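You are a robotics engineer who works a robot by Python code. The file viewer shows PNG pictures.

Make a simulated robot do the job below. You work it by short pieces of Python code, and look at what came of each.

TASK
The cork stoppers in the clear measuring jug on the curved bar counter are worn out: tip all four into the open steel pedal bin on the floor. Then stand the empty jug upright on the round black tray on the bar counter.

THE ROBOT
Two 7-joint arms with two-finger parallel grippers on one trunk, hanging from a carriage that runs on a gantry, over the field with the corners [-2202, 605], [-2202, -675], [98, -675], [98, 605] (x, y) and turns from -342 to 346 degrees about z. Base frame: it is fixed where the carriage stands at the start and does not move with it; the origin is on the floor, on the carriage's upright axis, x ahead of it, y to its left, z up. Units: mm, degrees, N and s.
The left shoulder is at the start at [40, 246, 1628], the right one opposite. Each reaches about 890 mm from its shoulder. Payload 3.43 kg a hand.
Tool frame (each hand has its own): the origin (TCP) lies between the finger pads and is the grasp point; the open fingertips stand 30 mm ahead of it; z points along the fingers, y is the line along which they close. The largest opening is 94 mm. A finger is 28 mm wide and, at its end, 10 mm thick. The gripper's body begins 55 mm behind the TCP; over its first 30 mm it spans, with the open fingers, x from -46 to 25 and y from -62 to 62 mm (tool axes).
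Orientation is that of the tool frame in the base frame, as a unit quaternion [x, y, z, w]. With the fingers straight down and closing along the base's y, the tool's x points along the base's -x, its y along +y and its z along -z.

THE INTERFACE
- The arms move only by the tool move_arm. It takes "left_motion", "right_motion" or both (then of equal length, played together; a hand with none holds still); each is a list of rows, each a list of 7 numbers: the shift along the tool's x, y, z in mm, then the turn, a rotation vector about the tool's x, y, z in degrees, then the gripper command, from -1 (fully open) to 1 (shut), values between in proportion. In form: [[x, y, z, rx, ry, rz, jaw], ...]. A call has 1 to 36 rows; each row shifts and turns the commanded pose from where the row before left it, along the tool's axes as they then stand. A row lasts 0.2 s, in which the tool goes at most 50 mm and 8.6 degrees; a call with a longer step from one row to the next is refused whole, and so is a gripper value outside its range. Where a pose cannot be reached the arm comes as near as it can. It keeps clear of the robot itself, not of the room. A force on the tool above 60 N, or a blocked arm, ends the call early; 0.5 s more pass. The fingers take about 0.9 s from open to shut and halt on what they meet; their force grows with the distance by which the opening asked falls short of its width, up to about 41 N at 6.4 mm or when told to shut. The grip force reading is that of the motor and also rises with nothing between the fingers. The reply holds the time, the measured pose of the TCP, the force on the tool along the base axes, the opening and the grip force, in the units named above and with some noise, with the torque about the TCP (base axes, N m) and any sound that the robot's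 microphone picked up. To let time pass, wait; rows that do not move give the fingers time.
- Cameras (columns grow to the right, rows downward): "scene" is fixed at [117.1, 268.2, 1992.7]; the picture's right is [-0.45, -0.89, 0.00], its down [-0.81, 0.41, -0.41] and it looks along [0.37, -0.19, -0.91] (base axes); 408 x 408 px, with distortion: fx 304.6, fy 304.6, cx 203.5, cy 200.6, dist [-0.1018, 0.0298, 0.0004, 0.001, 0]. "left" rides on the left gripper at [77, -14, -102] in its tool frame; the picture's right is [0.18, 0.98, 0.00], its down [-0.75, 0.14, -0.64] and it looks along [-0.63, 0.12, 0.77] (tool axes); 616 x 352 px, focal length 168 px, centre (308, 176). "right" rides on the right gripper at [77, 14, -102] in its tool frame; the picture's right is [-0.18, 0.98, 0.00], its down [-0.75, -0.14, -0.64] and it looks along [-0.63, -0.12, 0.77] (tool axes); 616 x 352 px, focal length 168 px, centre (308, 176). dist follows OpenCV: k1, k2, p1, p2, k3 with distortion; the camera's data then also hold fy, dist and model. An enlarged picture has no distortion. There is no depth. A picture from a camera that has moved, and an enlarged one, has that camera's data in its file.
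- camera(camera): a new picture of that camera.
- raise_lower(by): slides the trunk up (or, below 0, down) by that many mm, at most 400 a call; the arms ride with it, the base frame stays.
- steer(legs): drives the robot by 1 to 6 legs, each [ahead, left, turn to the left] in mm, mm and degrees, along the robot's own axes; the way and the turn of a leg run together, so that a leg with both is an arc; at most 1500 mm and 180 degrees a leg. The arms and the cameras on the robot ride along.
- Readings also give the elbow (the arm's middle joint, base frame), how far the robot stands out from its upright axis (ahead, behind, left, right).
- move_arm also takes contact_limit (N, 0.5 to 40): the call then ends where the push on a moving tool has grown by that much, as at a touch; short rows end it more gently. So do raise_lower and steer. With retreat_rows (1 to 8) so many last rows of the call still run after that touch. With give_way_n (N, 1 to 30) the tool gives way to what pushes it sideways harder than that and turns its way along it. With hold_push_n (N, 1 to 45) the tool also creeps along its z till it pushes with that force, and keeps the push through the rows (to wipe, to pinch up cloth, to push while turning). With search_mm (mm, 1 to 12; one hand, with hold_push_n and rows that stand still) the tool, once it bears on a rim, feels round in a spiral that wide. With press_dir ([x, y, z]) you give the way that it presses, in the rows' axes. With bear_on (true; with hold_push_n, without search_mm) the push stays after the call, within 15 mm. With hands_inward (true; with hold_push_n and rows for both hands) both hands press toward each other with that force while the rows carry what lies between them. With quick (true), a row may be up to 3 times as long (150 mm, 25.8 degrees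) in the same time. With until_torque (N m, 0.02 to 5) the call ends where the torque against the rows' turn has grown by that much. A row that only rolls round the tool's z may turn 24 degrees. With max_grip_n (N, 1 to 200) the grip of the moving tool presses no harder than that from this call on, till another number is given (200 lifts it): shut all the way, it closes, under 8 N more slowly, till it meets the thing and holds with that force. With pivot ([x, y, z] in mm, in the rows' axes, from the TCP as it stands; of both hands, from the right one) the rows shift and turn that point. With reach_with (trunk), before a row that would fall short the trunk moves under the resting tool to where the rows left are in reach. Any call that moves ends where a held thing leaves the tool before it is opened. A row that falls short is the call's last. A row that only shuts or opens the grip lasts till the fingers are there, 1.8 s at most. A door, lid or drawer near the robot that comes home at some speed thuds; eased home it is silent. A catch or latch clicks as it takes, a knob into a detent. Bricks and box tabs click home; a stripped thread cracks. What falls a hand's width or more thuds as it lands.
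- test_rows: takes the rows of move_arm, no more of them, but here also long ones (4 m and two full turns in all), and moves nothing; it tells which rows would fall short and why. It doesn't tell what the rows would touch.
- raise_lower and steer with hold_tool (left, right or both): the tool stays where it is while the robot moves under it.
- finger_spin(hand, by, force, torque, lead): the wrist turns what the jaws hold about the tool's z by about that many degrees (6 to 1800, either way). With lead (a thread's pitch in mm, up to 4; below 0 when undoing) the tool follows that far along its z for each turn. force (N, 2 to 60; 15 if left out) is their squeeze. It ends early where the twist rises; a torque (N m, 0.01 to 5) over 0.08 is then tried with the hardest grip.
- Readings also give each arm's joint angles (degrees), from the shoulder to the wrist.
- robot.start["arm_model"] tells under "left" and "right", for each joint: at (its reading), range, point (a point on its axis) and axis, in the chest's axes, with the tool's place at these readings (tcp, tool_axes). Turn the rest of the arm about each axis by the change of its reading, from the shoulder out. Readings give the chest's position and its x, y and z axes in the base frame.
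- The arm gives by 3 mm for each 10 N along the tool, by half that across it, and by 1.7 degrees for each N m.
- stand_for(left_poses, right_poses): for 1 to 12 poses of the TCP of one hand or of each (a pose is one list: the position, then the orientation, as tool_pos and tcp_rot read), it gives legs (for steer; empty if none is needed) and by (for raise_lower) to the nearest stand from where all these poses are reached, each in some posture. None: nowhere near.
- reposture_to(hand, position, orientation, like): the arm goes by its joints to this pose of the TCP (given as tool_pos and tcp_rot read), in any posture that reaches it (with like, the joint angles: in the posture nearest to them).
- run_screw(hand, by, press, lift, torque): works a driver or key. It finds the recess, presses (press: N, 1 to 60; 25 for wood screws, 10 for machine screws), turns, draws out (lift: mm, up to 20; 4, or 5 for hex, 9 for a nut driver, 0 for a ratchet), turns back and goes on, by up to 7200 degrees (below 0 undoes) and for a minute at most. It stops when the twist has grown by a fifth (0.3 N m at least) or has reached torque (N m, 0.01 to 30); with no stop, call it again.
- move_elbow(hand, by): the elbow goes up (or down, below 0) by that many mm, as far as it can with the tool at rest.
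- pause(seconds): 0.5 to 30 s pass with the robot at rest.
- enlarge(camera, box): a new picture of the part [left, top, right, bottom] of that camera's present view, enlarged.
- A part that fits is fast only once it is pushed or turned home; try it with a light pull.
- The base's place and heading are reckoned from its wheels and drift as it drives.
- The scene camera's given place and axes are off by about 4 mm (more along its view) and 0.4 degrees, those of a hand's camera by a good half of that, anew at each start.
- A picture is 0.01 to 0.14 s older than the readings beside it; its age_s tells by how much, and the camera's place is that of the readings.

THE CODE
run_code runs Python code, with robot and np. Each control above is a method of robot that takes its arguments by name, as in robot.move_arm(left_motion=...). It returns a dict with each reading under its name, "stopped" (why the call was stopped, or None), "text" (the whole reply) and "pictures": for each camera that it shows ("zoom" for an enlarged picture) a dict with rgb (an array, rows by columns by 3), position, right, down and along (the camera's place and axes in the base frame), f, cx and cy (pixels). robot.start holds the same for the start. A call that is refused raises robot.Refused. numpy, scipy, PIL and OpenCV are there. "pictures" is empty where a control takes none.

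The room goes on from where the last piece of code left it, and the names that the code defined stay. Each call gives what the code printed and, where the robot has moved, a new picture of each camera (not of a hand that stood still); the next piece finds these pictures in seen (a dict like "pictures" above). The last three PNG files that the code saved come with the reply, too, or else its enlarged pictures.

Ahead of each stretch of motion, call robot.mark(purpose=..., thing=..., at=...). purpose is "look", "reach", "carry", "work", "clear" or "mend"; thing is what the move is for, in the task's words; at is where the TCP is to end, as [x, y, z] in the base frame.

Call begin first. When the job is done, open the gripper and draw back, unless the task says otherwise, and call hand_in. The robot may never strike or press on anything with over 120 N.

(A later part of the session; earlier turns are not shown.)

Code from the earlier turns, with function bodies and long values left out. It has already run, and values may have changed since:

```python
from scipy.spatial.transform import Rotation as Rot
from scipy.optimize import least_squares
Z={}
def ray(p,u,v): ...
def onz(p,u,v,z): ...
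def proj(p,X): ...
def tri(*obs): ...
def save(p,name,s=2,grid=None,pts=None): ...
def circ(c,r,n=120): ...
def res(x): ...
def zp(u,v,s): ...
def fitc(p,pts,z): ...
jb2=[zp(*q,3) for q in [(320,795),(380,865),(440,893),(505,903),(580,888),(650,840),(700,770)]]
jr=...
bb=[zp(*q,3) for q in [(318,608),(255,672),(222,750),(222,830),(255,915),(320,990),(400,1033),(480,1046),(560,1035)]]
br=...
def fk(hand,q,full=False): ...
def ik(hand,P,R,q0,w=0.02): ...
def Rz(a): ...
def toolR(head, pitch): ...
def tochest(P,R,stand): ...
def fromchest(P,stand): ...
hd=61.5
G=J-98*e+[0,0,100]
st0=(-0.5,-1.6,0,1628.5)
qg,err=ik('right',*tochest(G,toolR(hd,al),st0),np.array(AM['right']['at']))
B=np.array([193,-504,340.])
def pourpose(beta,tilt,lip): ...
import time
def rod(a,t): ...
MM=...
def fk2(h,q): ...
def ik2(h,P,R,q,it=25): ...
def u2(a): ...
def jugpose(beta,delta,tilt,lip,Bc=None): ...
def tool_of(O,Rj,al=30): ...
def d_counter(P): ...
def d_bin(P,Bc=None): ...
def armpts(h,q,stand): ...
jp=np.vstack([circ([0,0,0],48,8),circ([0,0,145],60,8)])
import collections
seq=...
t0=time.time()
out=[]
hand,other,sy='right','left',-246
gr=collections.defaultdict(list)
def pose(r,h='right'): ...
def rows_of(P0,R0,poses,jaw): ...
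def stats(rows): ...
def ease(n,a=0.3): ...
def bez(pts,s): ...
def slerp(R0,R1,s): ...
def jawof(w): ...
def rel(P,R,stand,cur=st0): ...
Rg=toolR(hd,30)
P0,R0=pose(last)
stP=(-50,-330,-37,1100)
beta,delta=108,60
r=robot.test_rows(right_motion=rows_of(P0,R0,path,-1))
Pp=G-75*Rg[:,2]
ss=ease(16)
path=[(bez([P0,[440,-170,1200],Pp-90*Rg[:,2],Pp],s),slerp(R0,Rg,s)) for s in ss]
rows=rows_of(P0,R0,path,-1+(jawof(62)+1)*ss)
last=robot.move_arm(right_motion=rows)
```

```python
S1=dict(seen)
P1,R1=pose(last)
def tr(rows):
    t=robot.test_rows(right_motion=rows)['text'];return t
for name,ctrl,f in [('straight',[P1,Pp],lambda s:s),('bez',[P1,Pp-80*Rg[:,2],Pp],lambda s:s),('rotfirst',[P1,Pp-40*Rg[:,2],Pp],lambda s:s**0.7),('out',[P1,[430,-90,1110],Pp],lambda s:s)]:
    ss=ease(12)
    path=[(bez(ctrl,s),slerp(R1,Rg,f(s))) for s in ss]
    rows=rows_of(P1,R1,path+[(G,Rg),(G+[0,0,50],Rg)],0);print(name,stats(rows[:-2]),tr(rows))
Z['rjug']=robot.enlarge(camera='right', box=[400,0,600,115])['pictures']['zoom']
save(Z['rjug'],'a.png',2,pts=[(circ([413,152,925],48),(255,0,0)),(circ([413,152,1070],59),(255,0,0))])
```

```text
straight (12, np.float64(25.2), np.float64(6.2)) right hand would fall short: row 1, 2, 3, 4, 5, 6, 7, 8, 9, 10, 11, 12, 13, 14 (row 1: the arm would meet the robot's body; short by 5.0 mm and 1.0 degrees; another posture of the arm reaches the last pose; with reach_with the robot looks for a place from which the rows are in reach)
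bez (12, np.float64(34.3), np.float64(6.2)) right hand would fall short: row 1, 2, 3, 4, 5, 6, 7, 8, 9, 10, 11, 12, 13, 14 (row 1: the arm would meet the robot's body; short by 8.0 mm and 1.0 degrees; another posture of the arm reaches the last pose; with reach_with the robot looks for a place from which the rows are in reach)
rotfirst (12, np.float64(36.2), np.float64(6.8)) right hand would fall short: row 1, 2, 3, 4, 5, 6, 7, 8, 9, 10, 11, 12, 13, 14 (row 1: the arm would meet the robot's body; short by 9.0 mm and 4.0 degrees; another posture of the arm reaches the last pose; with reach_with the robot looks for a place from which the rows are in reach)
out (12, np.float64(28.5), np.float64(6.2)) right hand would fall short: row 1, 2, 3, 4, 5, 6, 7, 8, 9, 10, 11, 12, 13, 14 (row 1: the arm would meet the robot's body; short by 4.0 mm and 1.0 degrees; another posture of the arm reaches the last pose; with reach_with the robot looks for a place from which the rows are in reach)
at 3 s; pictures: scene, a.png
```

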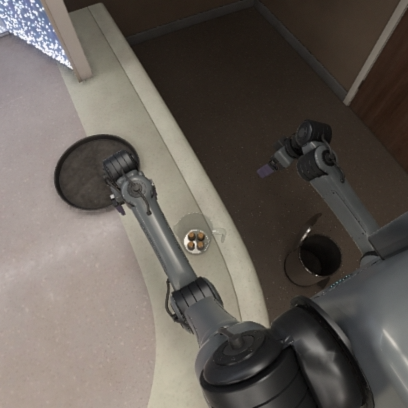

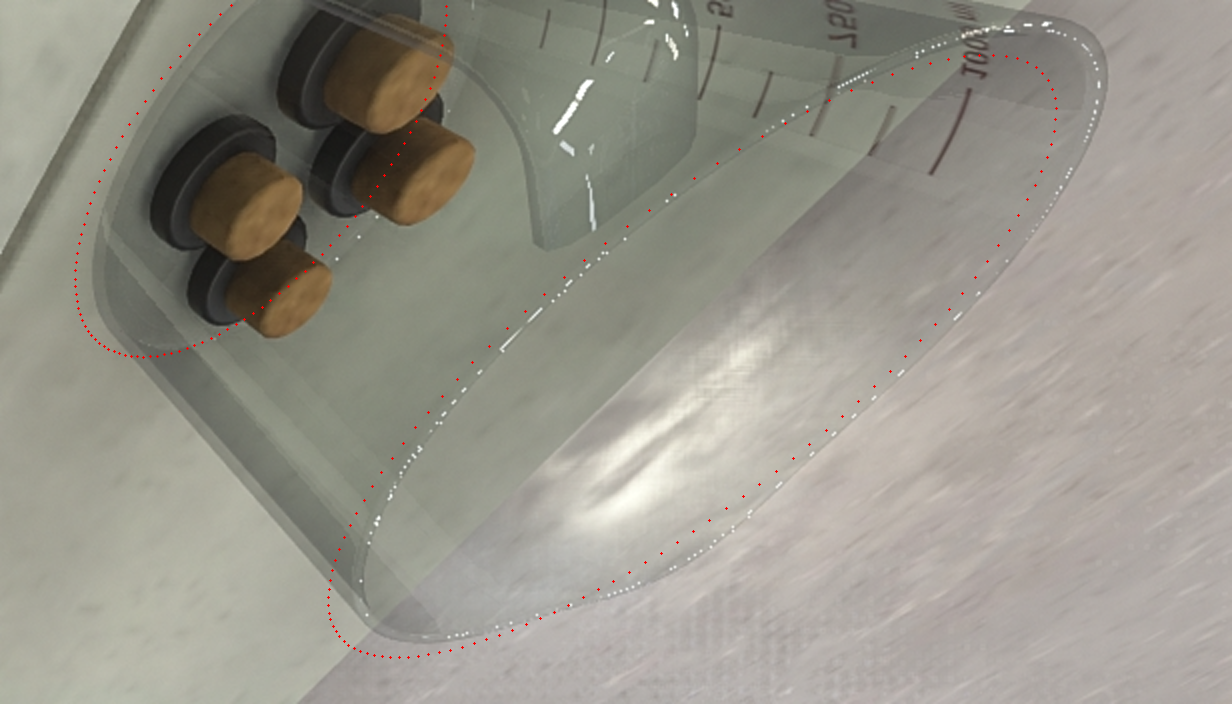

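```python
sc=[zp(*q,3) for q in [(430,563),(586,568),(421,712),(578,716)]]
rc=[zp(*q,2) for q in [(410,84),(438,181),(263,216),(295,298)]]
for a in sc:
    print([ (lambda t:(t[0],t[1][0]))(tri((Z['jug'],*a),(Z['rjug'],*b))) for b in rc])
rr=[zp(*q,2) for q in [(362,580),(378,520),(418,452),(502,349),(570,283),(673,195),(770,133),(860,80),(950,42),(1045,24),(1098,75),(1090,145),(1050,205),(958,317),(460,635),(400,632)]]
lr2=[zp(*q,2) for q in [(160,5),(300,88),(400,120),(500,131)]]
def res(x):
    r=[]
    for p,pts in ((Z['rjug'],rr),(Z['ljug'],lr2)):
        for q in pts: r.append(np.linalg.norm(onz(p,*q,x[2])[:2]-x[:2])-x[3])
    for q in jr: r.append(np.linalg.norm(onz(Z['jug'],*q,x[2])[:2]+x[4:6]-x[:2])-x[3])
    return np.r_[r,x[4:6]*0.15]
s=least_squares(res,[413,152,1070,59,0,0]);print(s.x,s.fun)
qn=np.array(last['right_joint angles'])
def ikfix(P,R,q,j,val,it=40):
    q=np.array(q,float);q[j]=val;fr=[i for i in range(7) if i!=j]
    for k in range(it):
        p,r,pts,axs=fk2('right',q)
        e=np.r_[P-p,200*Rot.from_matrix(R@r.T).as_rotvec()]
        Jm=(np.vstack([np.cross(axs,p-pts).T,200*axs.T])*np.pi/180)[:,fr]
        dq=np.linalg.solve(Jm.T@Jm+0.01*np.eye(6),Jm.T@e);dq*=min(1,10/max(1e-9,np.abs(dq).max()));q[fr]+=dq
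    return q,np.linalg.norm(e)
for j2 in (0,8,16,24):
    for P in (Pp,G):
        q,er=ikfix(*tochest(P,Rg,st0),qg,1,j2);print(j2,q,round(er,1),fromchest(fk2('right',q)[2][3],st0))
```

```text
[(array([408.6, 153.3, 966.5]), 24.7), (array([412.3, 157.3, 985.1]), 15.5), (array([429.5, 153.3, 942.9]), 11.5), (array([431.7, 156.3, 965.3]), 2.7)]
[(array([396.8, 127.8, 985.9]), 14.9), (array([ 400.2,  131.5, 1003.8]), 6.5), (array([415.4, 126.6, 966.1]), 2.5), (array([417.5, 129.5, 987.2]), 5.4)]
[(array([398.6, 169.4, 945.4]), 12.0), (array([402.4, 172.6, 966.9]), 2.5), (array([419.8, 168.7, 922.5]), 2.3), (array([421.9, 170.9, 948. ]), 11.3)]
[(array([386.6, 142.9, 966.7]), 2.3), (array([390.1, 145.9, 987.2]), 6.3), (array([405.5, 141. , 947.6]), 11.1), (array([407.5, 143.1, 971.5]), 19.1)]
[ 408.1  158.1 1068.8   58.8   -5.7    9.2] [-0.   0.  -0.2  0.  -0.1  0.4 -0.8 -0.5 -0.5 -0.3 -0.9  0.4 -0.5 -0.5
 -0.1 -0.5 -0.3 -0.2 -0.6 -0.9  0.6  1.1  0.5  0.4  0.7 -0.3  0.2  0.3
 -0.1  0.1  0.6  0.5  0.3  0.6  0.7 -0.9  1.4]
0 [-18.6   0.   -9.   88.8 -44.8 -19.2 -18.2] 0.0 [ -39.1 -242.8 1297.5]
0 [ -7.9   0.  -21.3  73.2 -33.2 -12.2 -17.9] 0.0 [  21.6 -236.4 1288.9]
8 [-16.4   8.  -18.6  89.8 -37.6 -14.6 -10.8] 0.0 [ -27.1 -285.  1296.9]
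8 [ -3.5   8.  -35.1  74.4 -24.8  -7.2  -6.2] 0.0 [  44.3 -277.1 1289.6]
16 [-12.6  16.  -29.4  90.8 -29.3 -10.6  -2.7] 0.0 [  -5.9 -326.3 1300.6]
16 [  4.4  16.  -53.1  75.5 -13.2  -3.4   8.4] 0.0 [  83.6 -317.1 1298.3]
24 [ -6.4  24.  -42.7  91.6 -19.4  -7.4   6.6] 0.0 [  27.1 -366.1 1309.8]
24 [ 20.5  24.  -82.6  76.9   5.1  -1.7  30.4] 12.3 [ 156.  -357.2 1328.1]
at 3 s; pictures: none, as the robot has not moved
```

```python
J=np.array([409,155,925.]);G=J-98*u2(hd)+[0,0,100];Pp=G-75*Rg[:,2]
ql,_=ikfix(*tochest(Pp,Rg,st0),qg,1,14);print(Pp,ql)
for s in np.linspace(0,1,9):
    q=qn+(ql-qn)*s;p,r,pts,_=fk2('right',q);p=fromchest(p,st0)
    tips=np.array([p+r@[0,y,30] for y in (-50,50)])
    S,rad=armpts('right',q,st0)
    print(round(s,2),p,r[:,2]*100,'tips to jug axis',np.linalg.norm(tips[:,:2]-J[:2],axis=1),tips[:,2],'counter',(d_counter(S)-rad).min().round())
```

```text
[ 331.2   11.8 1062.5] [-14.1  14.  -27.1  90.9 -30.9 -11.6  -5. ]
0.0 [ 452.9 -138.8 1189.2] [ 27.6  23.  -93.3] tips to jug axis [340.5 242.9] [1154.8 1167.6] counter 254.0
0.12 [ 468.4 -143.3 1170.7] [ 37.   13.6 -91.9] tips to jug axis [351.9 253.4] [1144.3 1141.9] counter 239.0
0.25 [ 480.4 -137.3 1154.7] [ 46.9  10.  -87.7] tips to jug axis [350.4 253.2] [1135.4 1121.3] counter 222.0
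0.38 [ 485.6 -121.  1139.2] [ 55.7  12.5 -82.1] tips to jug axis [335.6 240.4] [1125.5 1103.7] counter 201.0
0.5 [ 480.6  -96.5 1123.1] [ 61.7  20.5 -76. ] tips to jug axis [308.1 215.4] [1113.2 1087.5] counter 176.0
0.62 [ 463.1  -66.8 1106.2] [ 63.6  32.7 -69.9] tips to jug axis [269.5 180.7] [1097.9 1072.6] counter 151.0
0.75 [ 431.8  -36.1 1089.2] [ 60.7  47.3 -63.9] tips to jug axis [223.4 144.4] [1080.5 1059.6] counter 128.0
0.88 [ 387.2   -8.7 1073.9] [ 53.   62.4 -57.5] tips to jug axis [177.1 125.2] [1062.8 1050.5] counter 112.0
1.0 [ 331.2   11.8 1062.5] [ 41.3  76.1 -50. ] tips to jug axis [145.8 145.8] [1047.5 1047.5] counter 100.0
at 3 s; pictures: none, as the robot has not moved
```

```python
Pp=G-115*Rg[:,2]
ql,_=ikfix(*tochest(Pp,Rg,st0),qg,1,16);print(Pp,ql,fromchest(fk2('right',ql)[2][3],st0))
dm=1e9
for s in np.linspace(0,1,41):
    q=qn+(ql-qn)*s;p,r,pts,_=fk2('right',q);p=fromchest(p,st0)
    dm=min(dm,*[np.linalg.norm((p+r@[0,y,30])[:2]-J[:2]) for y in (-50,0,50)])
print(dm)
robot.mark(purpose='reach',thing='handle of the clear measuring jug',at=[float(x) for x in G])
last=robot.reposture_to(hand='right',position=[float(x) for x in Pp],orientation=[float(x) for x in Rot.from_matrix(Rg).as_quat()],like=[float(x) for x in ql]);print(last['text'])
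```

```text
[ 314.7  -18.6 1082.5] [-19.6  16.  -21.4  98.  -35.3 -12.8  -4.2] [ -43.4 -330.1 1309. ]
158.64775706261136
clock: 5.5
left_tool_pos: [536.7, 284.6, 1169.5]
left_tcp_rot: [0.0, 1.0, 0.0, 0.0]
left_force: [0.4, -0.8, -0.6]
left_torque: [-0.01, -0.01, 0.0]
left_grip_width: 94.1
left_gripper_force: 0.1
left_joint angles: [18.5, 2.1, 2.1, 83.0, 6.3, -101.7, -8.9]
left_elbow: [177.6, 261.1, 1318.5]
right_tool_pos: [314.6, -18.1, 1082.2]
right_tcp_rot: [-0.441, 0.746, 0.255, 0.43]
right_force: [0.0, -0.1, -0.2]
right_torque: [0.0, -0.01, -0.03]
right_grip_width: 81.0
right_gripper_force: 0.0
right_joint angles: [-19.8, 16.4, -21.5, 98.2, -35.0, -12.6, -3.8]
right_elbow: [-44.2, -331.7, 1307.3]
trunk travel left (down, up): [-781.0, 0.0]
robot x, y, heading: [-0.3, -2.4, 0.1]
stands out: [582.0, 118.0, 346.0, 404.0]
chest position: [-0.6, -1.6, 1628.6]
chest axes: [[1.0, 0.0, -0.0001], [0.0, 1.0, 0.0], [0.0001, 0.0, 1.0]]
at 6 s; pictures: scene, right
```

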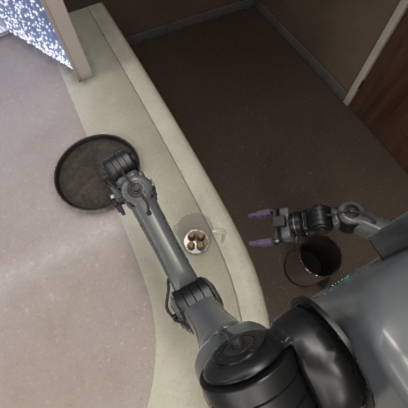

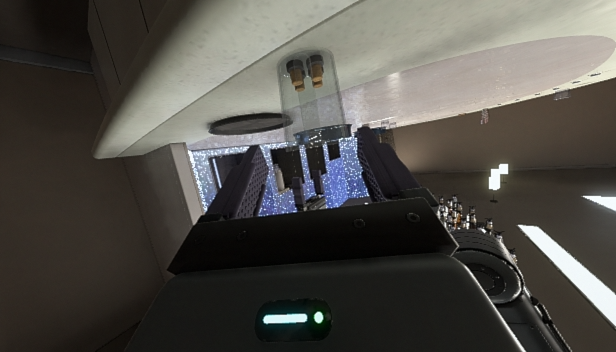

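```python
S2=dict(seen)
Z['rjug2']=robot.enlarge(camera='right', box=[220,45,410,155])['pictures']['zoom']
Z['shand']=robot.enlarge(camera='scene', box=[170,180,290,280])['pictures']['zoom']
hl=np.array([J-94*u2(hd)+[0,0,z] for z in range(35,140,5)])
save(Z['rjug2'],'a.png',2,pts=[(circ(J,47),(255,0,0)),(circ(J+[0,0,144],59),(255,0,0)),(hl,(0,0,255))])
Pn,Rn=pose(last)
save(Z['shand'],'b.png',3,pts=[(np.array([Pn+Rn@[x,y,30] for y in (-40.5,40.5) for x in (-10,0,10)]),(255,255,0))])
```

```text
at 6 s; pictures: a.png, b.png
```

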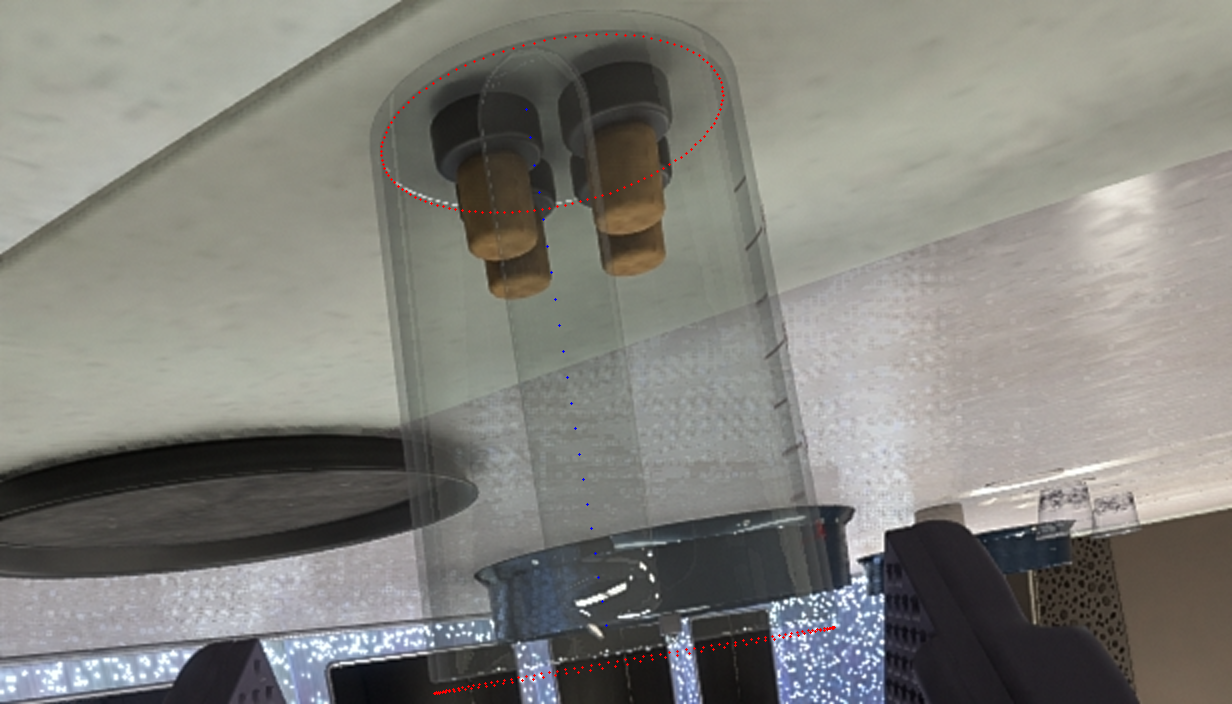

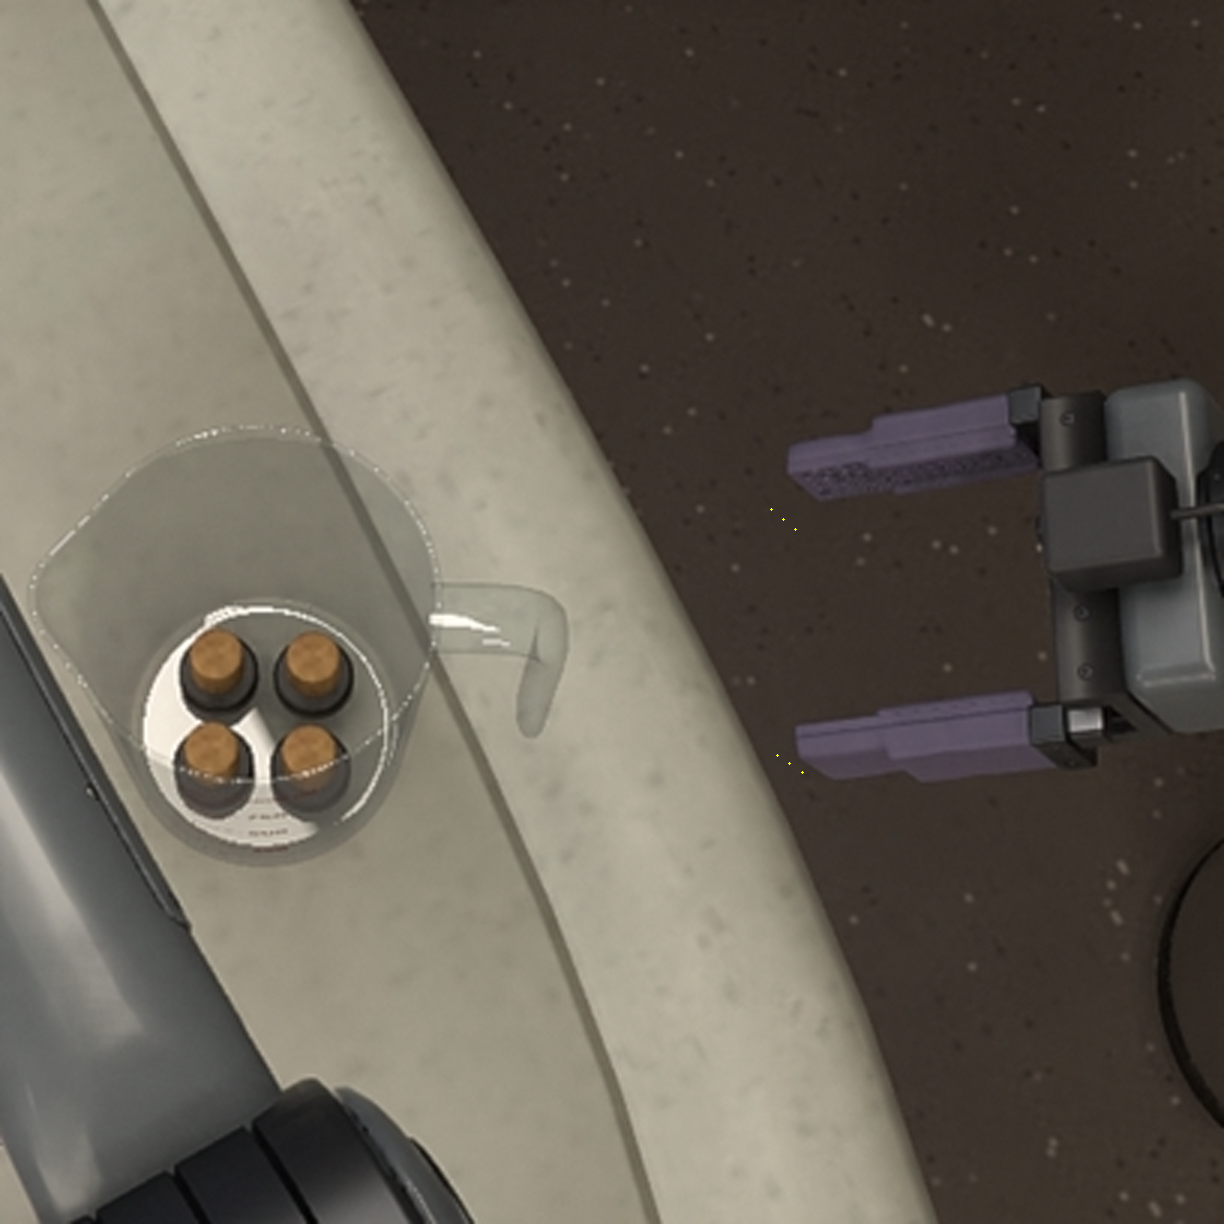

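```python
def corr(p):
    # small turn of the scene camera, found from the fingertips and the jug's rim
    q=dict(p);Rc=np.array([p['right'],p['down'],p['along']]).T
    Rc=Rc@Rot.from_rotvec([-33/3084,-19/3084,0]).as_matrix()
    q['right'],q['down'],q['along']=Rc.T;return q
tipsP=np.array([Pn+Rn@[0,y,30] for y in (-40.5,40.5)])
print(proj(Z['shand'],tipsP)*3,proj(corr(Z['shand']),tipsP)*3)
cj=corr(Z['jug'])
print('rim',fitc(cj,jr,1067),'base',fitc(cj,jb2,923))
print('handle end',tri((cj,*zp(935,672,3)),(Z['rjug2'],*zp(533,55,2))))
rc2=[zp(*q,2) for q in [(520,289),(503,246),(635,265),(630,221)]]
print([tri((cj,*a),(Z['rjug2'],*b)) for a,b in zip(sc,rc2)])
J=np.array([408.5,157,923.])
for q in [(534,100),(567,338),(598,540),(483,100),(585,95),(512,340),(622,335),(600,635)]:
    o,d=ray(Z['rjug2'],*zp(*q,2));t=(-94-(o-J)@u2(hd))/(d@u2(hd));X=o+t*d
    print(q,X,'lateral',round((X-J)@u2(hd+90),1))
print('bin',fitc(corr(Z['bin']),bb,5),[fitc(corr(Z['bin']),br,z) for z in (320,340,360)])
```

```text
[[781.7 517.7]
 [788.2 762.3]] [[800.7 484.9]
 [806.8 729.2]]
rim (array([407.3, 159.2,  59.1]), np.float64(0.5357350435439585)) base (array([403.9, 162.1,  46.5]), np.float64(0.4539190489351128))
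handle end (array([361.6,  77.4, 948.7]), [2.0, 2.0])
[(array([431.8, 165.5, 954.7]), [2.2, 2.2]), (array([415.3, 135.5, 954.3]), [1.9, 1.9]), (array([401.9, 182.2, 954.8]), [1.5, 1.5]), (array([385.8, 152.3, 954.7]), [1.5, 1.5])]
(534, 100) [363.3  74.6 958. ] lateral 0.4
(567, 338) [ 363.9   74.2 1002.3] lateral -0.3
(598, 540) [ 364.    74.2 1042.5] lateral -0.4
(483, 100) [372.   69.8 955.9] lateral -9.5
(585, 95) [354.6  79.3 959.2] lateral 10.3
(512, 340) [ 373.7   68.9 1000.6] lateral -11.5
(622, 335) [ 354.2   79.5 1003.8] lateral 10.7
(600, 635) [ 366.3   73.  1061.8] lateral -3.0
bin (array([ 181.3, -481.6,  126.5]), np.float64(1.5032389145656424)) [(array([ 183.1, -492.5,  125.8]), np.float64(0.9242981097484346)), (array([ 182.3, -483.4,  124.3]), np.float64(0.9132465383453905)), (array([ 181.5, -474.3,  122.8]), np.float64(0.9021949687484749))]
at 6 s; pictures: none, as the robot has not moved
```

```python
G=J-96*u2(hd)+[0,0,100]
Pn,Rn=pose(last)
ss=ease(9,0.35)
path=[(Pn+(G-Pn)*s,slerp(Rn,Rg,s)) for s in ss]
jw=jawof(81)+(jawof(46)-jawof(81))*ss
rows=rows_of(Pn,Rn,path,jw)+[[0,0,0,0,0,0,1]]
t=tr(rows+rows_of(G,Rg,[(G+[0,0,25],Rg),(G+[0,0,50],Rg)],1));print(stats(rows),t)
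if 'every row' in t:
    robot.mark(purpose='reach',thing='handle of the clear measuring jug',at=[float(x) for x in G])
    last=robot.move_arm(right_motion=rows);print(last['text'])
```

```text
(10, np.float64(18.7), np.float64(0.0)) every row is in reach
clock: 8.7
left_tool_pos: [536.8, 284.6, 1169.6]
left_tcp_rot: [0.0, 1.0, 0.0, 0.0]
left_force: [0.8, 0.2, 0.2]
left_torque: [-0.01, 0.01, -0.05]
left_grip_width: 94.1
left_gripper_force: 0.0
left_joint angles: [18.5, 2.1, 2.1, 83.1, 6.3, -101.7, -8.8]
left_elbow: [177.6, 261.1, 1318.5]
right_tool_pos: [361.9, 71.9, 1023.9]
right_tcp_rot: [-0.446, 0.742, 0.257, 0.429]
right_force: [0.1, -0.7, 0.0]
right_torque: [-0.02, -0.02, -0.04]
right_grip_width: 25.8
right_gripper_force: 41.2
right_joint angles: [-6.1, 4.1, -29.1, 73.7, -28.4, -9.1, -12.2]
right_elbow: [29.0, -253.1, 1288.8]
right joints allow a turn about the tool's z of: [70.0, -250.0]
trunk travel left (down, up): [-781.0, 0.0]
robot x, y, heading: [-0.3, -2.4, 0.1]
stands out: [582.0, 94.0, 346.0, 329.0]
chest position: [-0.5, -1.6, 1628.6]
chest axes: [[1.0, 0.0, 0.0], [0.0, 1.0, 0.0], [0.0, 0.0, 1.0]]
at 9 s; pictures: scene, right
```

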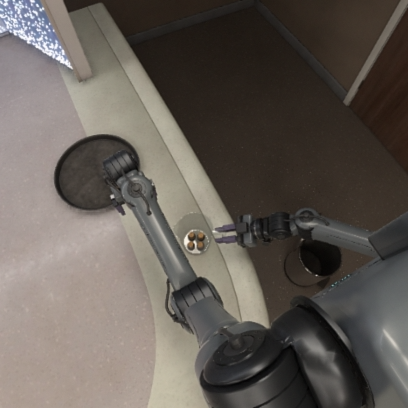

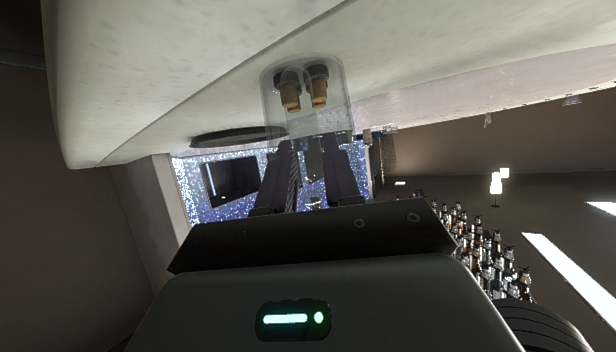

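```python
S3=dict(seen)
Z['g0']=robot.enlarge(camera='right', box=[220,45,410,215])['pictures']['zoom']
Z['sg0']=robot.enlarge(camera='scene', box=[170,195,260,275])['pictures']['zoom']
Pn,Rn=pose(last)
Pg,Rgg=Pn.copy(),Rn.copy()
J=np.array([408.3,158,922.]);Rj0=Rz(hd)
TJp=Rj0.T@(Pg-J);TJr=Rj0.T@Rgg;print(TJp,TJr.round(3)*100)
def tool_of(O,Rj): return O+Rj@TJp,Rj@TJr
def jug_of(P,R):
    Rj=R@TJr.T;return P-Rj@TJp,Rj
B=np.array([184,-486,340.])
seq=[(0,(45,620)),(22,(25,550)),(45,(0,490)),(60,(-15,455)),(75,(-25,425)),(90,(-35,405)),(105,(-35,395)),(120,(-35,390)),(135,(-30,390))]
for stP in [(-60,-315,-37,1100),(-100,-330,-37,1100),(-130,-350,-37,1100),(-130,-380,-30,1100)]:
    pp=[rel(*tool_of(*jugpose(108,60,t,l,B-10*u2(23))),stP) for t,l in seq]
    lift=[(bez([Pg,Pg+[0,0,75],pp[0][0]],s),slerp(Rgg,pp[0][1],s*s)) for s in ease(10)]
    print(stP,pp[0][0],pp[-1][0],tr(rows_of(Pn,Rn,lift+pp[1:]+pp[-2::-1],1)))
```

```text
[-97.8  -0.3 101.9] [[-50.   -0.8  86.6]
 [ -0.5 100.    0.7]
 [-86.6  -0.1 -50. ]]
(-60, -315, -37, 1100) [ 295.5 -105.5 1105.4] [ 230.7  -60.1 1025.5] every row is in reach
(-100, -330, -37, 1100) [ 318.4  -69.4 1105.4] [ 253.6  -24.  1025.5] every row is in reach
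(-130, -350, -37, 1100) [ 330.4  -35.4 1105.4] [ 265.5   10.  1025.5] every row is in reach
(-130, -380, -30, 1100) [ 308.8  -49.5 1105.4] [ 249.9    3.5 1025.5] right hand would fall short: row 18 (row 18: the arm would meet the robot's body; short by 14.0 mm and 6.0 degrees; another posture of the arm reaches the last pose; with reach_with the robot looks for a place from which the rows are in reach)
at 9 s; pictures: scene, 025_zoom.png, 026_zoom.png
```

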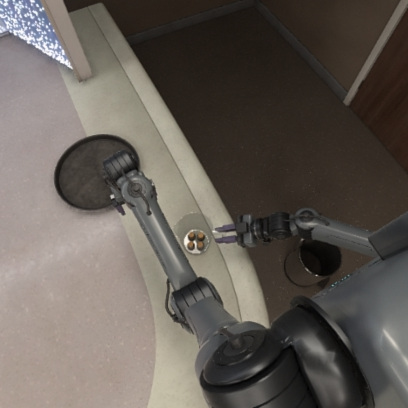

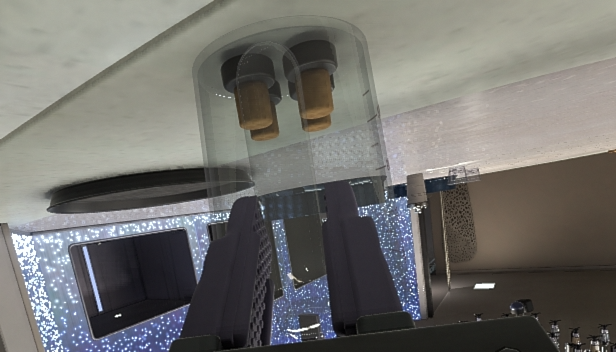

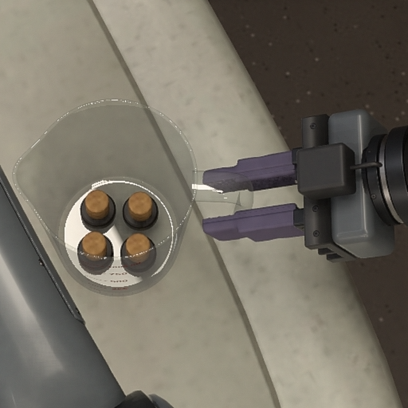

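```python
stP=(-60,-315,-37,1100)
Pc,Rc_=rel(*tool_of(*jugpose(108,60,0,(45,620),B-10*u2(23))),stP)
ss=ease(14,0.4)
lift=[(bez([Pg,Pg+[0,0,70],Pg+[-10,-25,85],Pc],s),slerp(Rgg,Rc_,s*s)) for s in ss]
rows=rows_of(Pn,Rn,lift,1);t=tr(rows);print(stats(rows),t)
if 'every row' in t:
    robot.mark(purpose='carry',thing='clear measuring jug with the cork stoppers',at=[float(x) for x in Pc])
    last=robot.move_arm(right_motion=rows);print(last['text'])
    Z['g1']=robot.enlarge(camera='right', box=[220,45,410,215])['pictures']['zoom']
```

```text
(14, np.float64(30.0), np.float64(3.4)) every row is in reach
clock: 12.1
left_tool_pos: [536.7, 284.6, 1169.6]
left_tcp_rot: [0.0, 1.0, 0.0, 0.0]
left_force: [-0.8, 0.5, 0.4]
left_torque: [-0.01, 0.01, -0.03]
left_grip_width: 94.1
left_gripper_force: 0.1
left_joint angles: [18.5, 2.1, 2.1, 83.0, 6.3, -101.7, -8.9]
left_elbow: [177.6, 261.1, 1318.5]
right_tool_pos: [294.2, -107.0, 1104.3]
right_tcp_rot: [-0.586, 0.638, 0.335, 0.37]
right_force: [0.6, 0.0, -2.5]
right_torque: [-0.16, 0.03, 0.04]
right_grip_width: 25.8
right_gripper_force: 40.6
right_joint angles: [-10.0, 32.0, -19.2, 96.2, -61.2, -0.2, -0.6]
right_elbow: [18.5, -416.0, 1336.7]
right joints allow a turn about the tool's z of: [180.0, -190.0]
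trunk travel left (down, up): [-781.0, 0.0]
robot x, y, heading: [-0.3, -2.4, 0.1]
stands out: [582.0, 94.0, 346.0, 496.0]
chest position: [-0.5, -1.6, 1628.8]
chest axes: [[1.0, 0.0, 0.0], [0.0, 1.0, 0.0], [0.0, 0.0, 1.0]]
at 12 s; pictures: scene, right, 034_zoom.png
```

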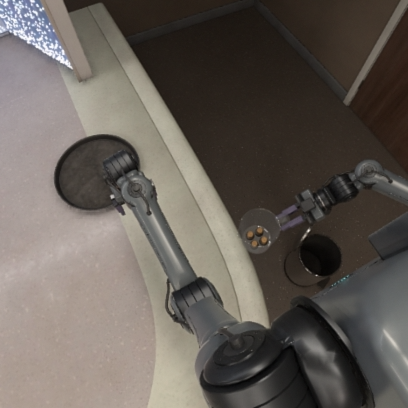

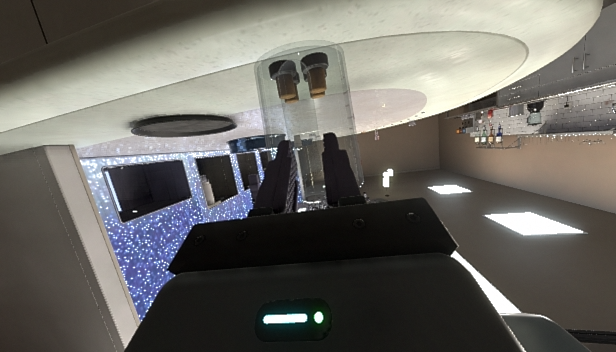

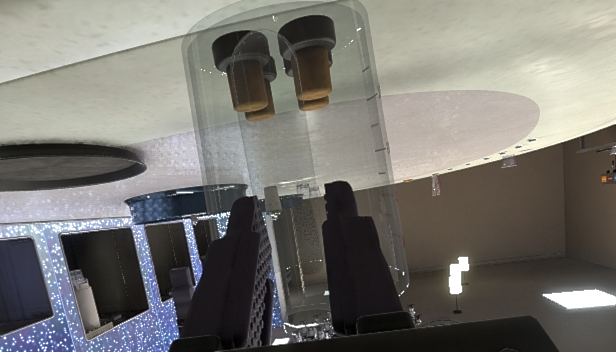

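```python
S4=dict(seen)
Z['sg1']=robot.enlarge(camera='scene', box=[230,180,330,270])['pictures']['zoom']
Z['g1b']=robot.enlarge(camera='right', box=[190,25,430,225])['pictures']['zoom']
Pn,Rn=pose(last)
def jugmodel(P,R,sag=0,piv=(0,0,0)):
    O,Rj=jug_of(P,R);M=rod(R[:,1],np.radians(sag));c=P+R@np.array(piv,float)
    return c+M@(O-c),M@Rj
def jugpts(O,Rj): return [(O+circ([0,0,0],49,60)@Rj.T,(255,0,0)),(O+circ([0,0,145],59,60)@Rj.T,(255,0,0)),(O+np.array([[a,b,33] for a in (-17,17) for b in (-17,17)])@Rj.T,(0,255,0))]
save(Z['g0'],'a.png',2,pts=jugpts(*jugmodel(Pg,Rgg)))
save(Z['g1b'],'b.png',2,pts=jugpts(*jugmodel(Pn,Rn,12)))
save(corr(Z['sg1']),'c.png',3,pts=jugpts(*jugmodel(Pn,Rn,12)))
```

```text
at 12 s; pictures: a.png, b.png, c.png
```

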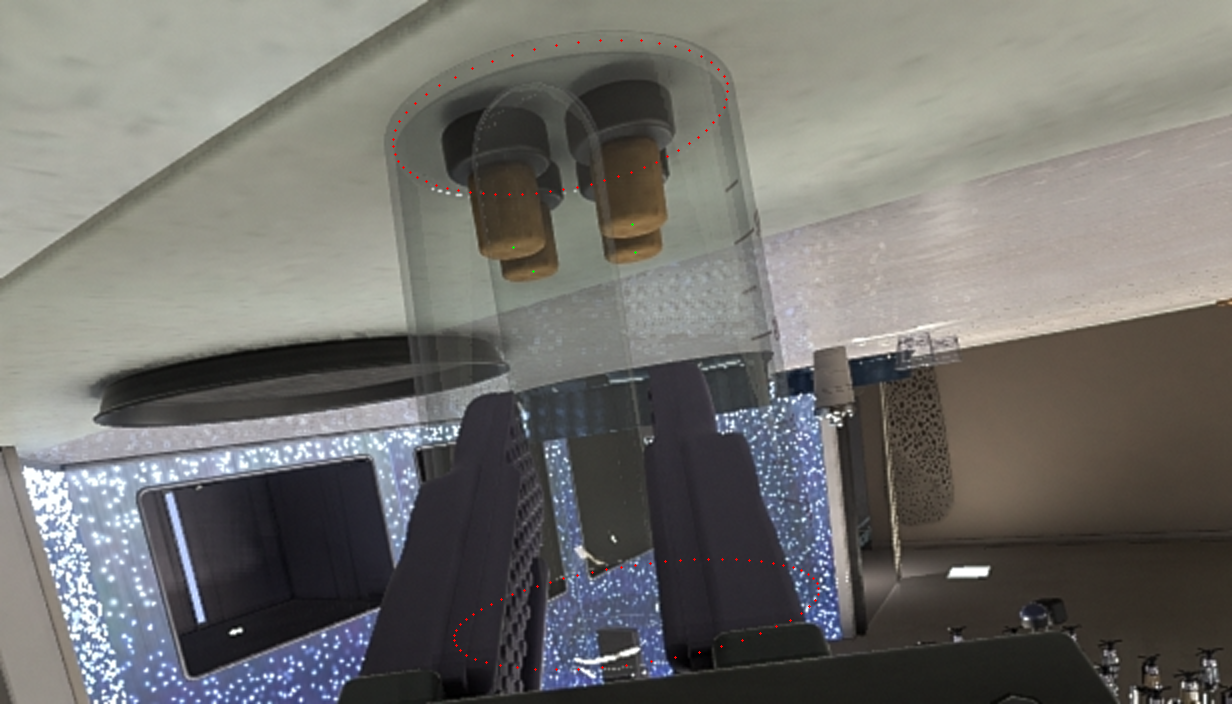

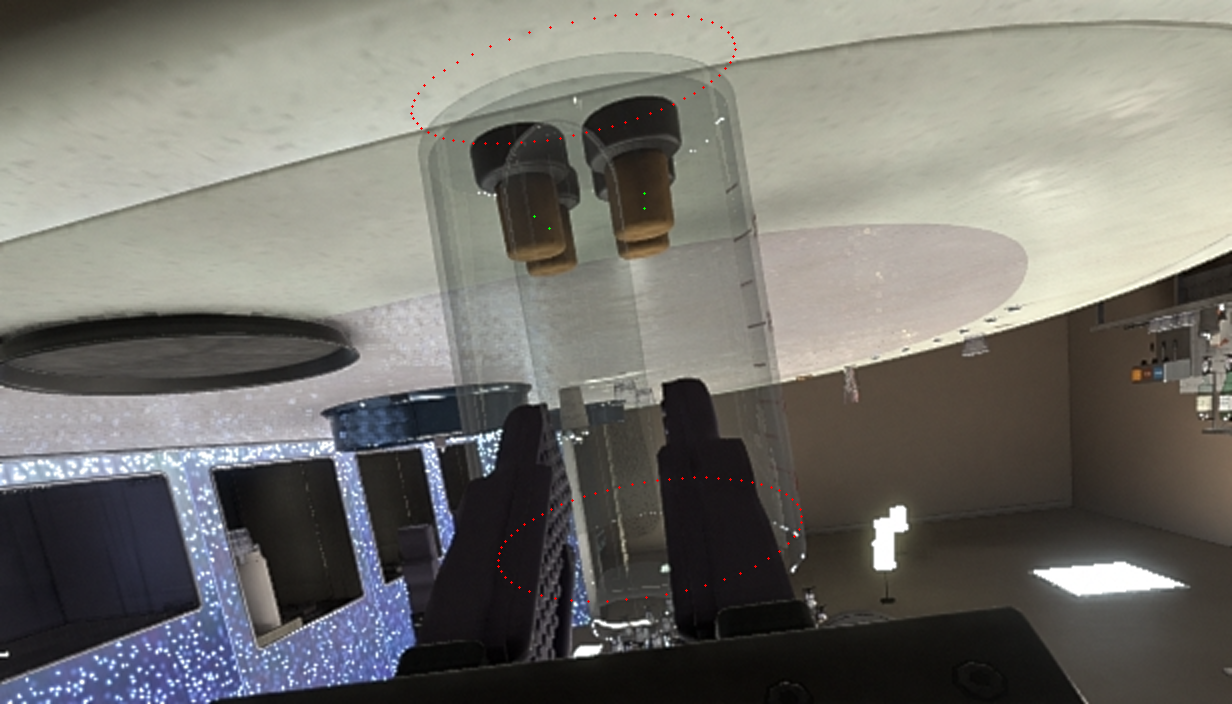

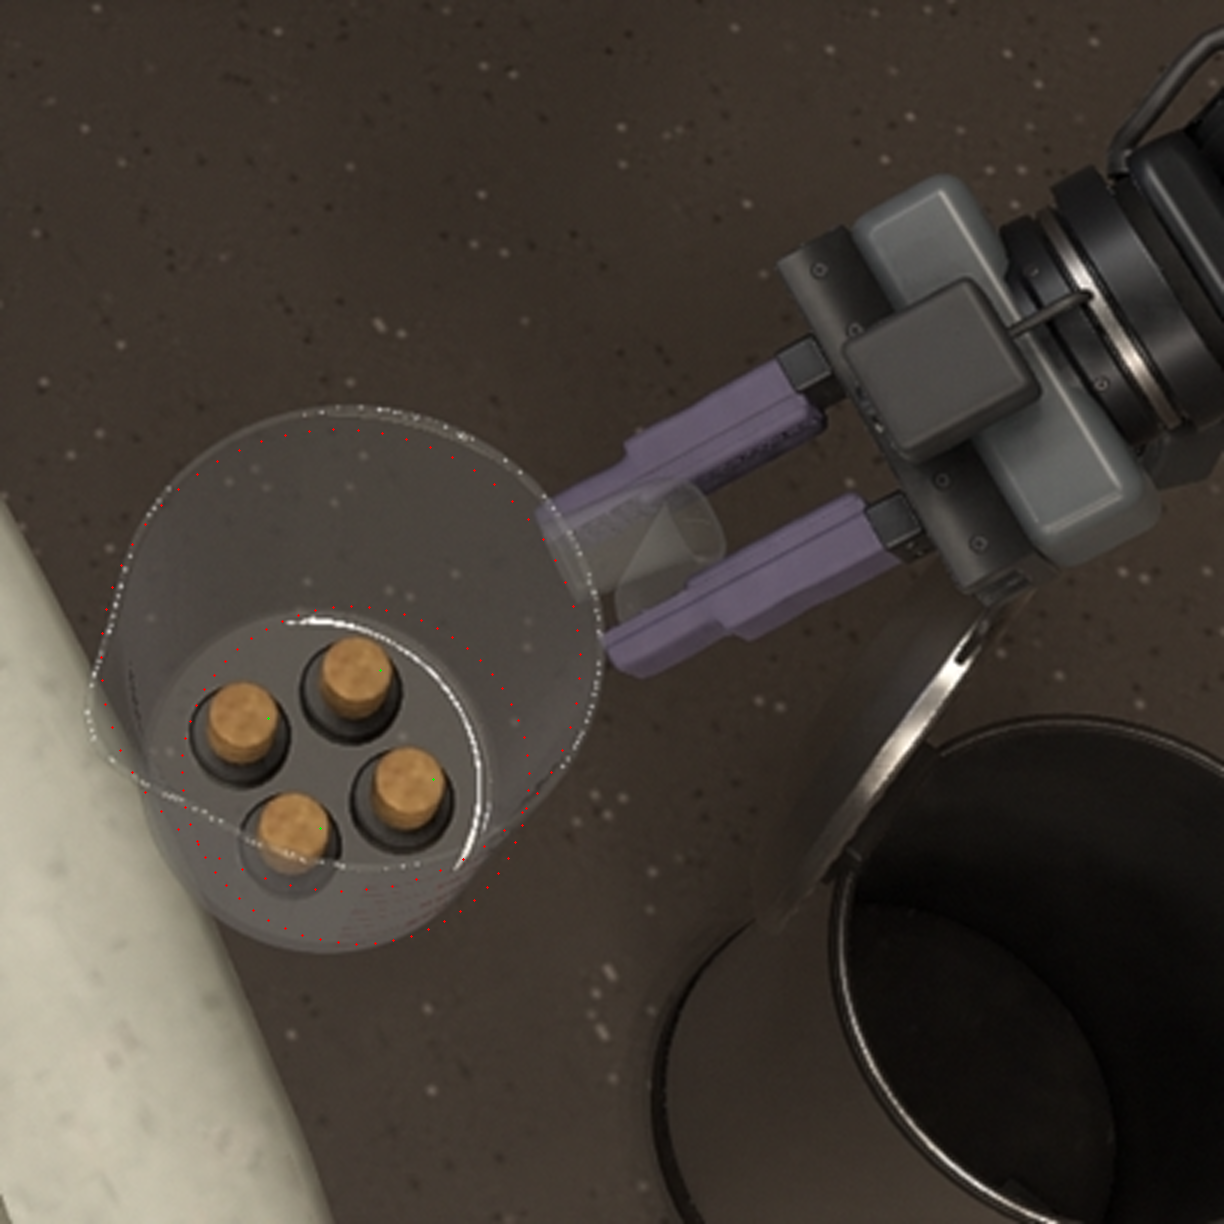

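```python
def corkmask(p):
    a=p['rgb'].astype(float);m=(a[...,0]>1.25*a[...,1])&(a[...,1]>1.35*a[...,2])&(a[...,0]>45)
    return m
def corkc(p):
    m=corkmask(p);m[200:]=0;m[:,:200]=0;m[:,400:]=0;v,u=np.nonzero(m);return u.mean().round(2),v.mean().round(2),len(u)
print(corkc(Z['g0']),corkc(Z['g1']),Z['g1']['f'])
last=robot.pause(seconds=1.5);print(last['right_force'],last['right_torque'],last['right_grip_width'])
Z['g2']=robot.enlarge(camera='right', box=[220,45,410,215])['pictures']['zoom'];print(corkc(Z['g2']))
```

```text
(np.float64(317.6), np.float64(115.67), 243) (np.float64(313.56), np.float64(85.86), 824) 348.6
[0.6, -0.8, -0.3] [-0.15, 0.0, -0.01] 25.8
(np.float64(311.43), np.float64(85.97), 927)
at 14 s; pictures: scene, 039_zoom.png
```

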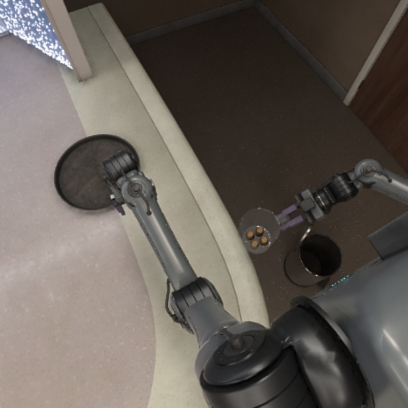

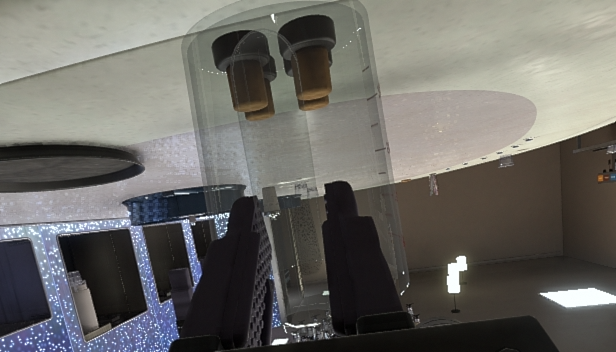

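```python
def leg_to(cur,tgt):
    th=tgt[2]-cur[2];d=Rz(-cur[2]-th/2)@np.array([tgt[0]-cur[0],tgt[1]-cur[1],0]);k=np.sinc(th/2/180)
    return [float(d[0]/k),float(d[1]/k),float(th)]
cur=last['robot x, y, heading'];lg=leg_to(cur,stP);print(lg)
Pend=fromchest(tochest(Pn,Rn,st0)[0],(*stP[:3],1628.5))
robot.mark(purpose='carry',thing='clear measuring jug with the cork stoppers',at=[float(x) for x in Pend])
last=robot.steer(legs=[lg]);print(last['text'])
for c,p in last['pictures'].items(): print(c,p['position'],p['along']*100)
```

```text
[43.047371568078525, -321.00470968038644, -37.1]
clock: 16.0
left_tool_pos: [536.2, -411.8, 1170.1]
left_tcp_rot: [0.322, 0.947, 0.0, 0.0]
left_force: [0.5, 0.3, -0.6]
left_torque: [0.02, -0.02, -0.02]
left_grip_width: 94.1
left_gripper_force: 0.0
left_joint angles: [18.5, 2.1, 2.1, 83.0, 6.3, -101.7, -8.9]
left_elbow: [237.3, -215.3, 1317.9]
right_tool_pos: [107.8, -576.3, 1103.7]
right_tcp_rot: [-0.352, 0.792, 0.202, 0.456]
right_force: [-0.4, 0.2, -1.9]
right_torque: [-0.12, 0.12, 0.0]
right_grip_width: 25.8
right_gripper_force: 40.9
right_joint angles: [-9.6, 32.0, -19.4, 95.8, -61.6, 0.0, -0.5]
right_elbow: [-299.5, -654.8, 1334.2]
trunk travel left (down, up): [-781.0, 0.0]
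robot x, y, heading: [-62.2, -312.0, -37.4]
stands out: [582.0, 94.0, 346.0, 496.0]
chest position: [-62.1, -311.3, 1628.3]
chest axes: [[0.7933, -0.6088, -0.0001], [0.6088, 0.7933, -0.0001], [0.0001, 0.0001, 1.0]]
at 16 s; pictures: scene, right, left
```

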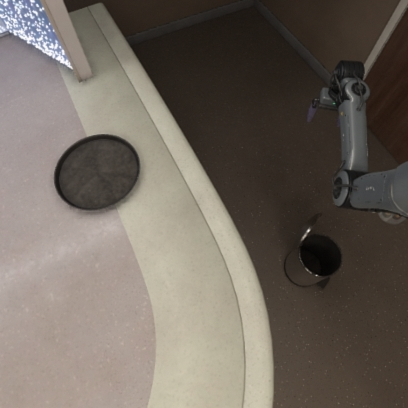

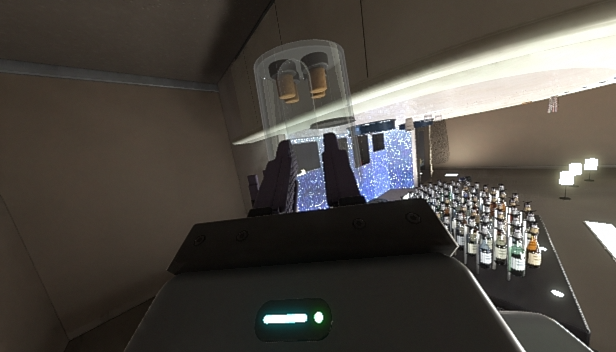

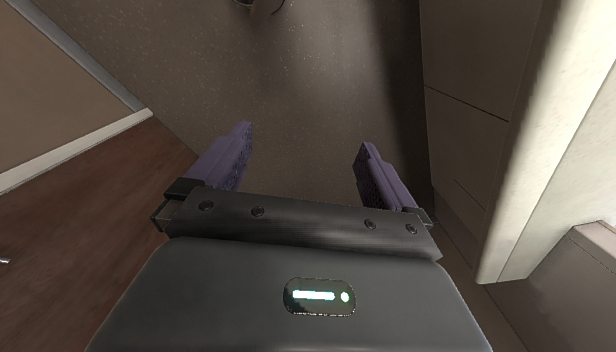

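```python
S5=dict(seen)
Z['lbin']=robot.enlarge(camera='left', box=[215,0,305,50])['pictures']['zoom']
Z['sl']=robot.enlarge(camera='scene', box=[295,55,385,145])['pictures']['zoom']
Z['sj']=robot.enlarge(camera='scene', box=[278,180,408,310])['pictures']['zoom']
Z['tray2']=robot.enlarge(camera='scene', box=[45,120,155,230])['pictures']['zoom']
PL,RL=pose(last,'left');Pn,Rn=pose(last)
Bp=[(circ([*B[:2],3],127,60),(255,0,0)),(circ(B,125,60),(0,255,0))]
save(Z['lbin'],'a.png',2,pts=Bp)
save(corr(Z['sl']),'b.png',2,pts=[(np.array([PL+RL@[x,y,30] for y in (-47,47) for x in (-10,0,10)]),(255,255,0))])
save(corr(Z['sj']),'c.png',3,pts=Bp+jugpts(*jugmodel(Pn,Rn,4.5)))
```

```text
at 16 s; pictures: a.png, b.png, c.png
```

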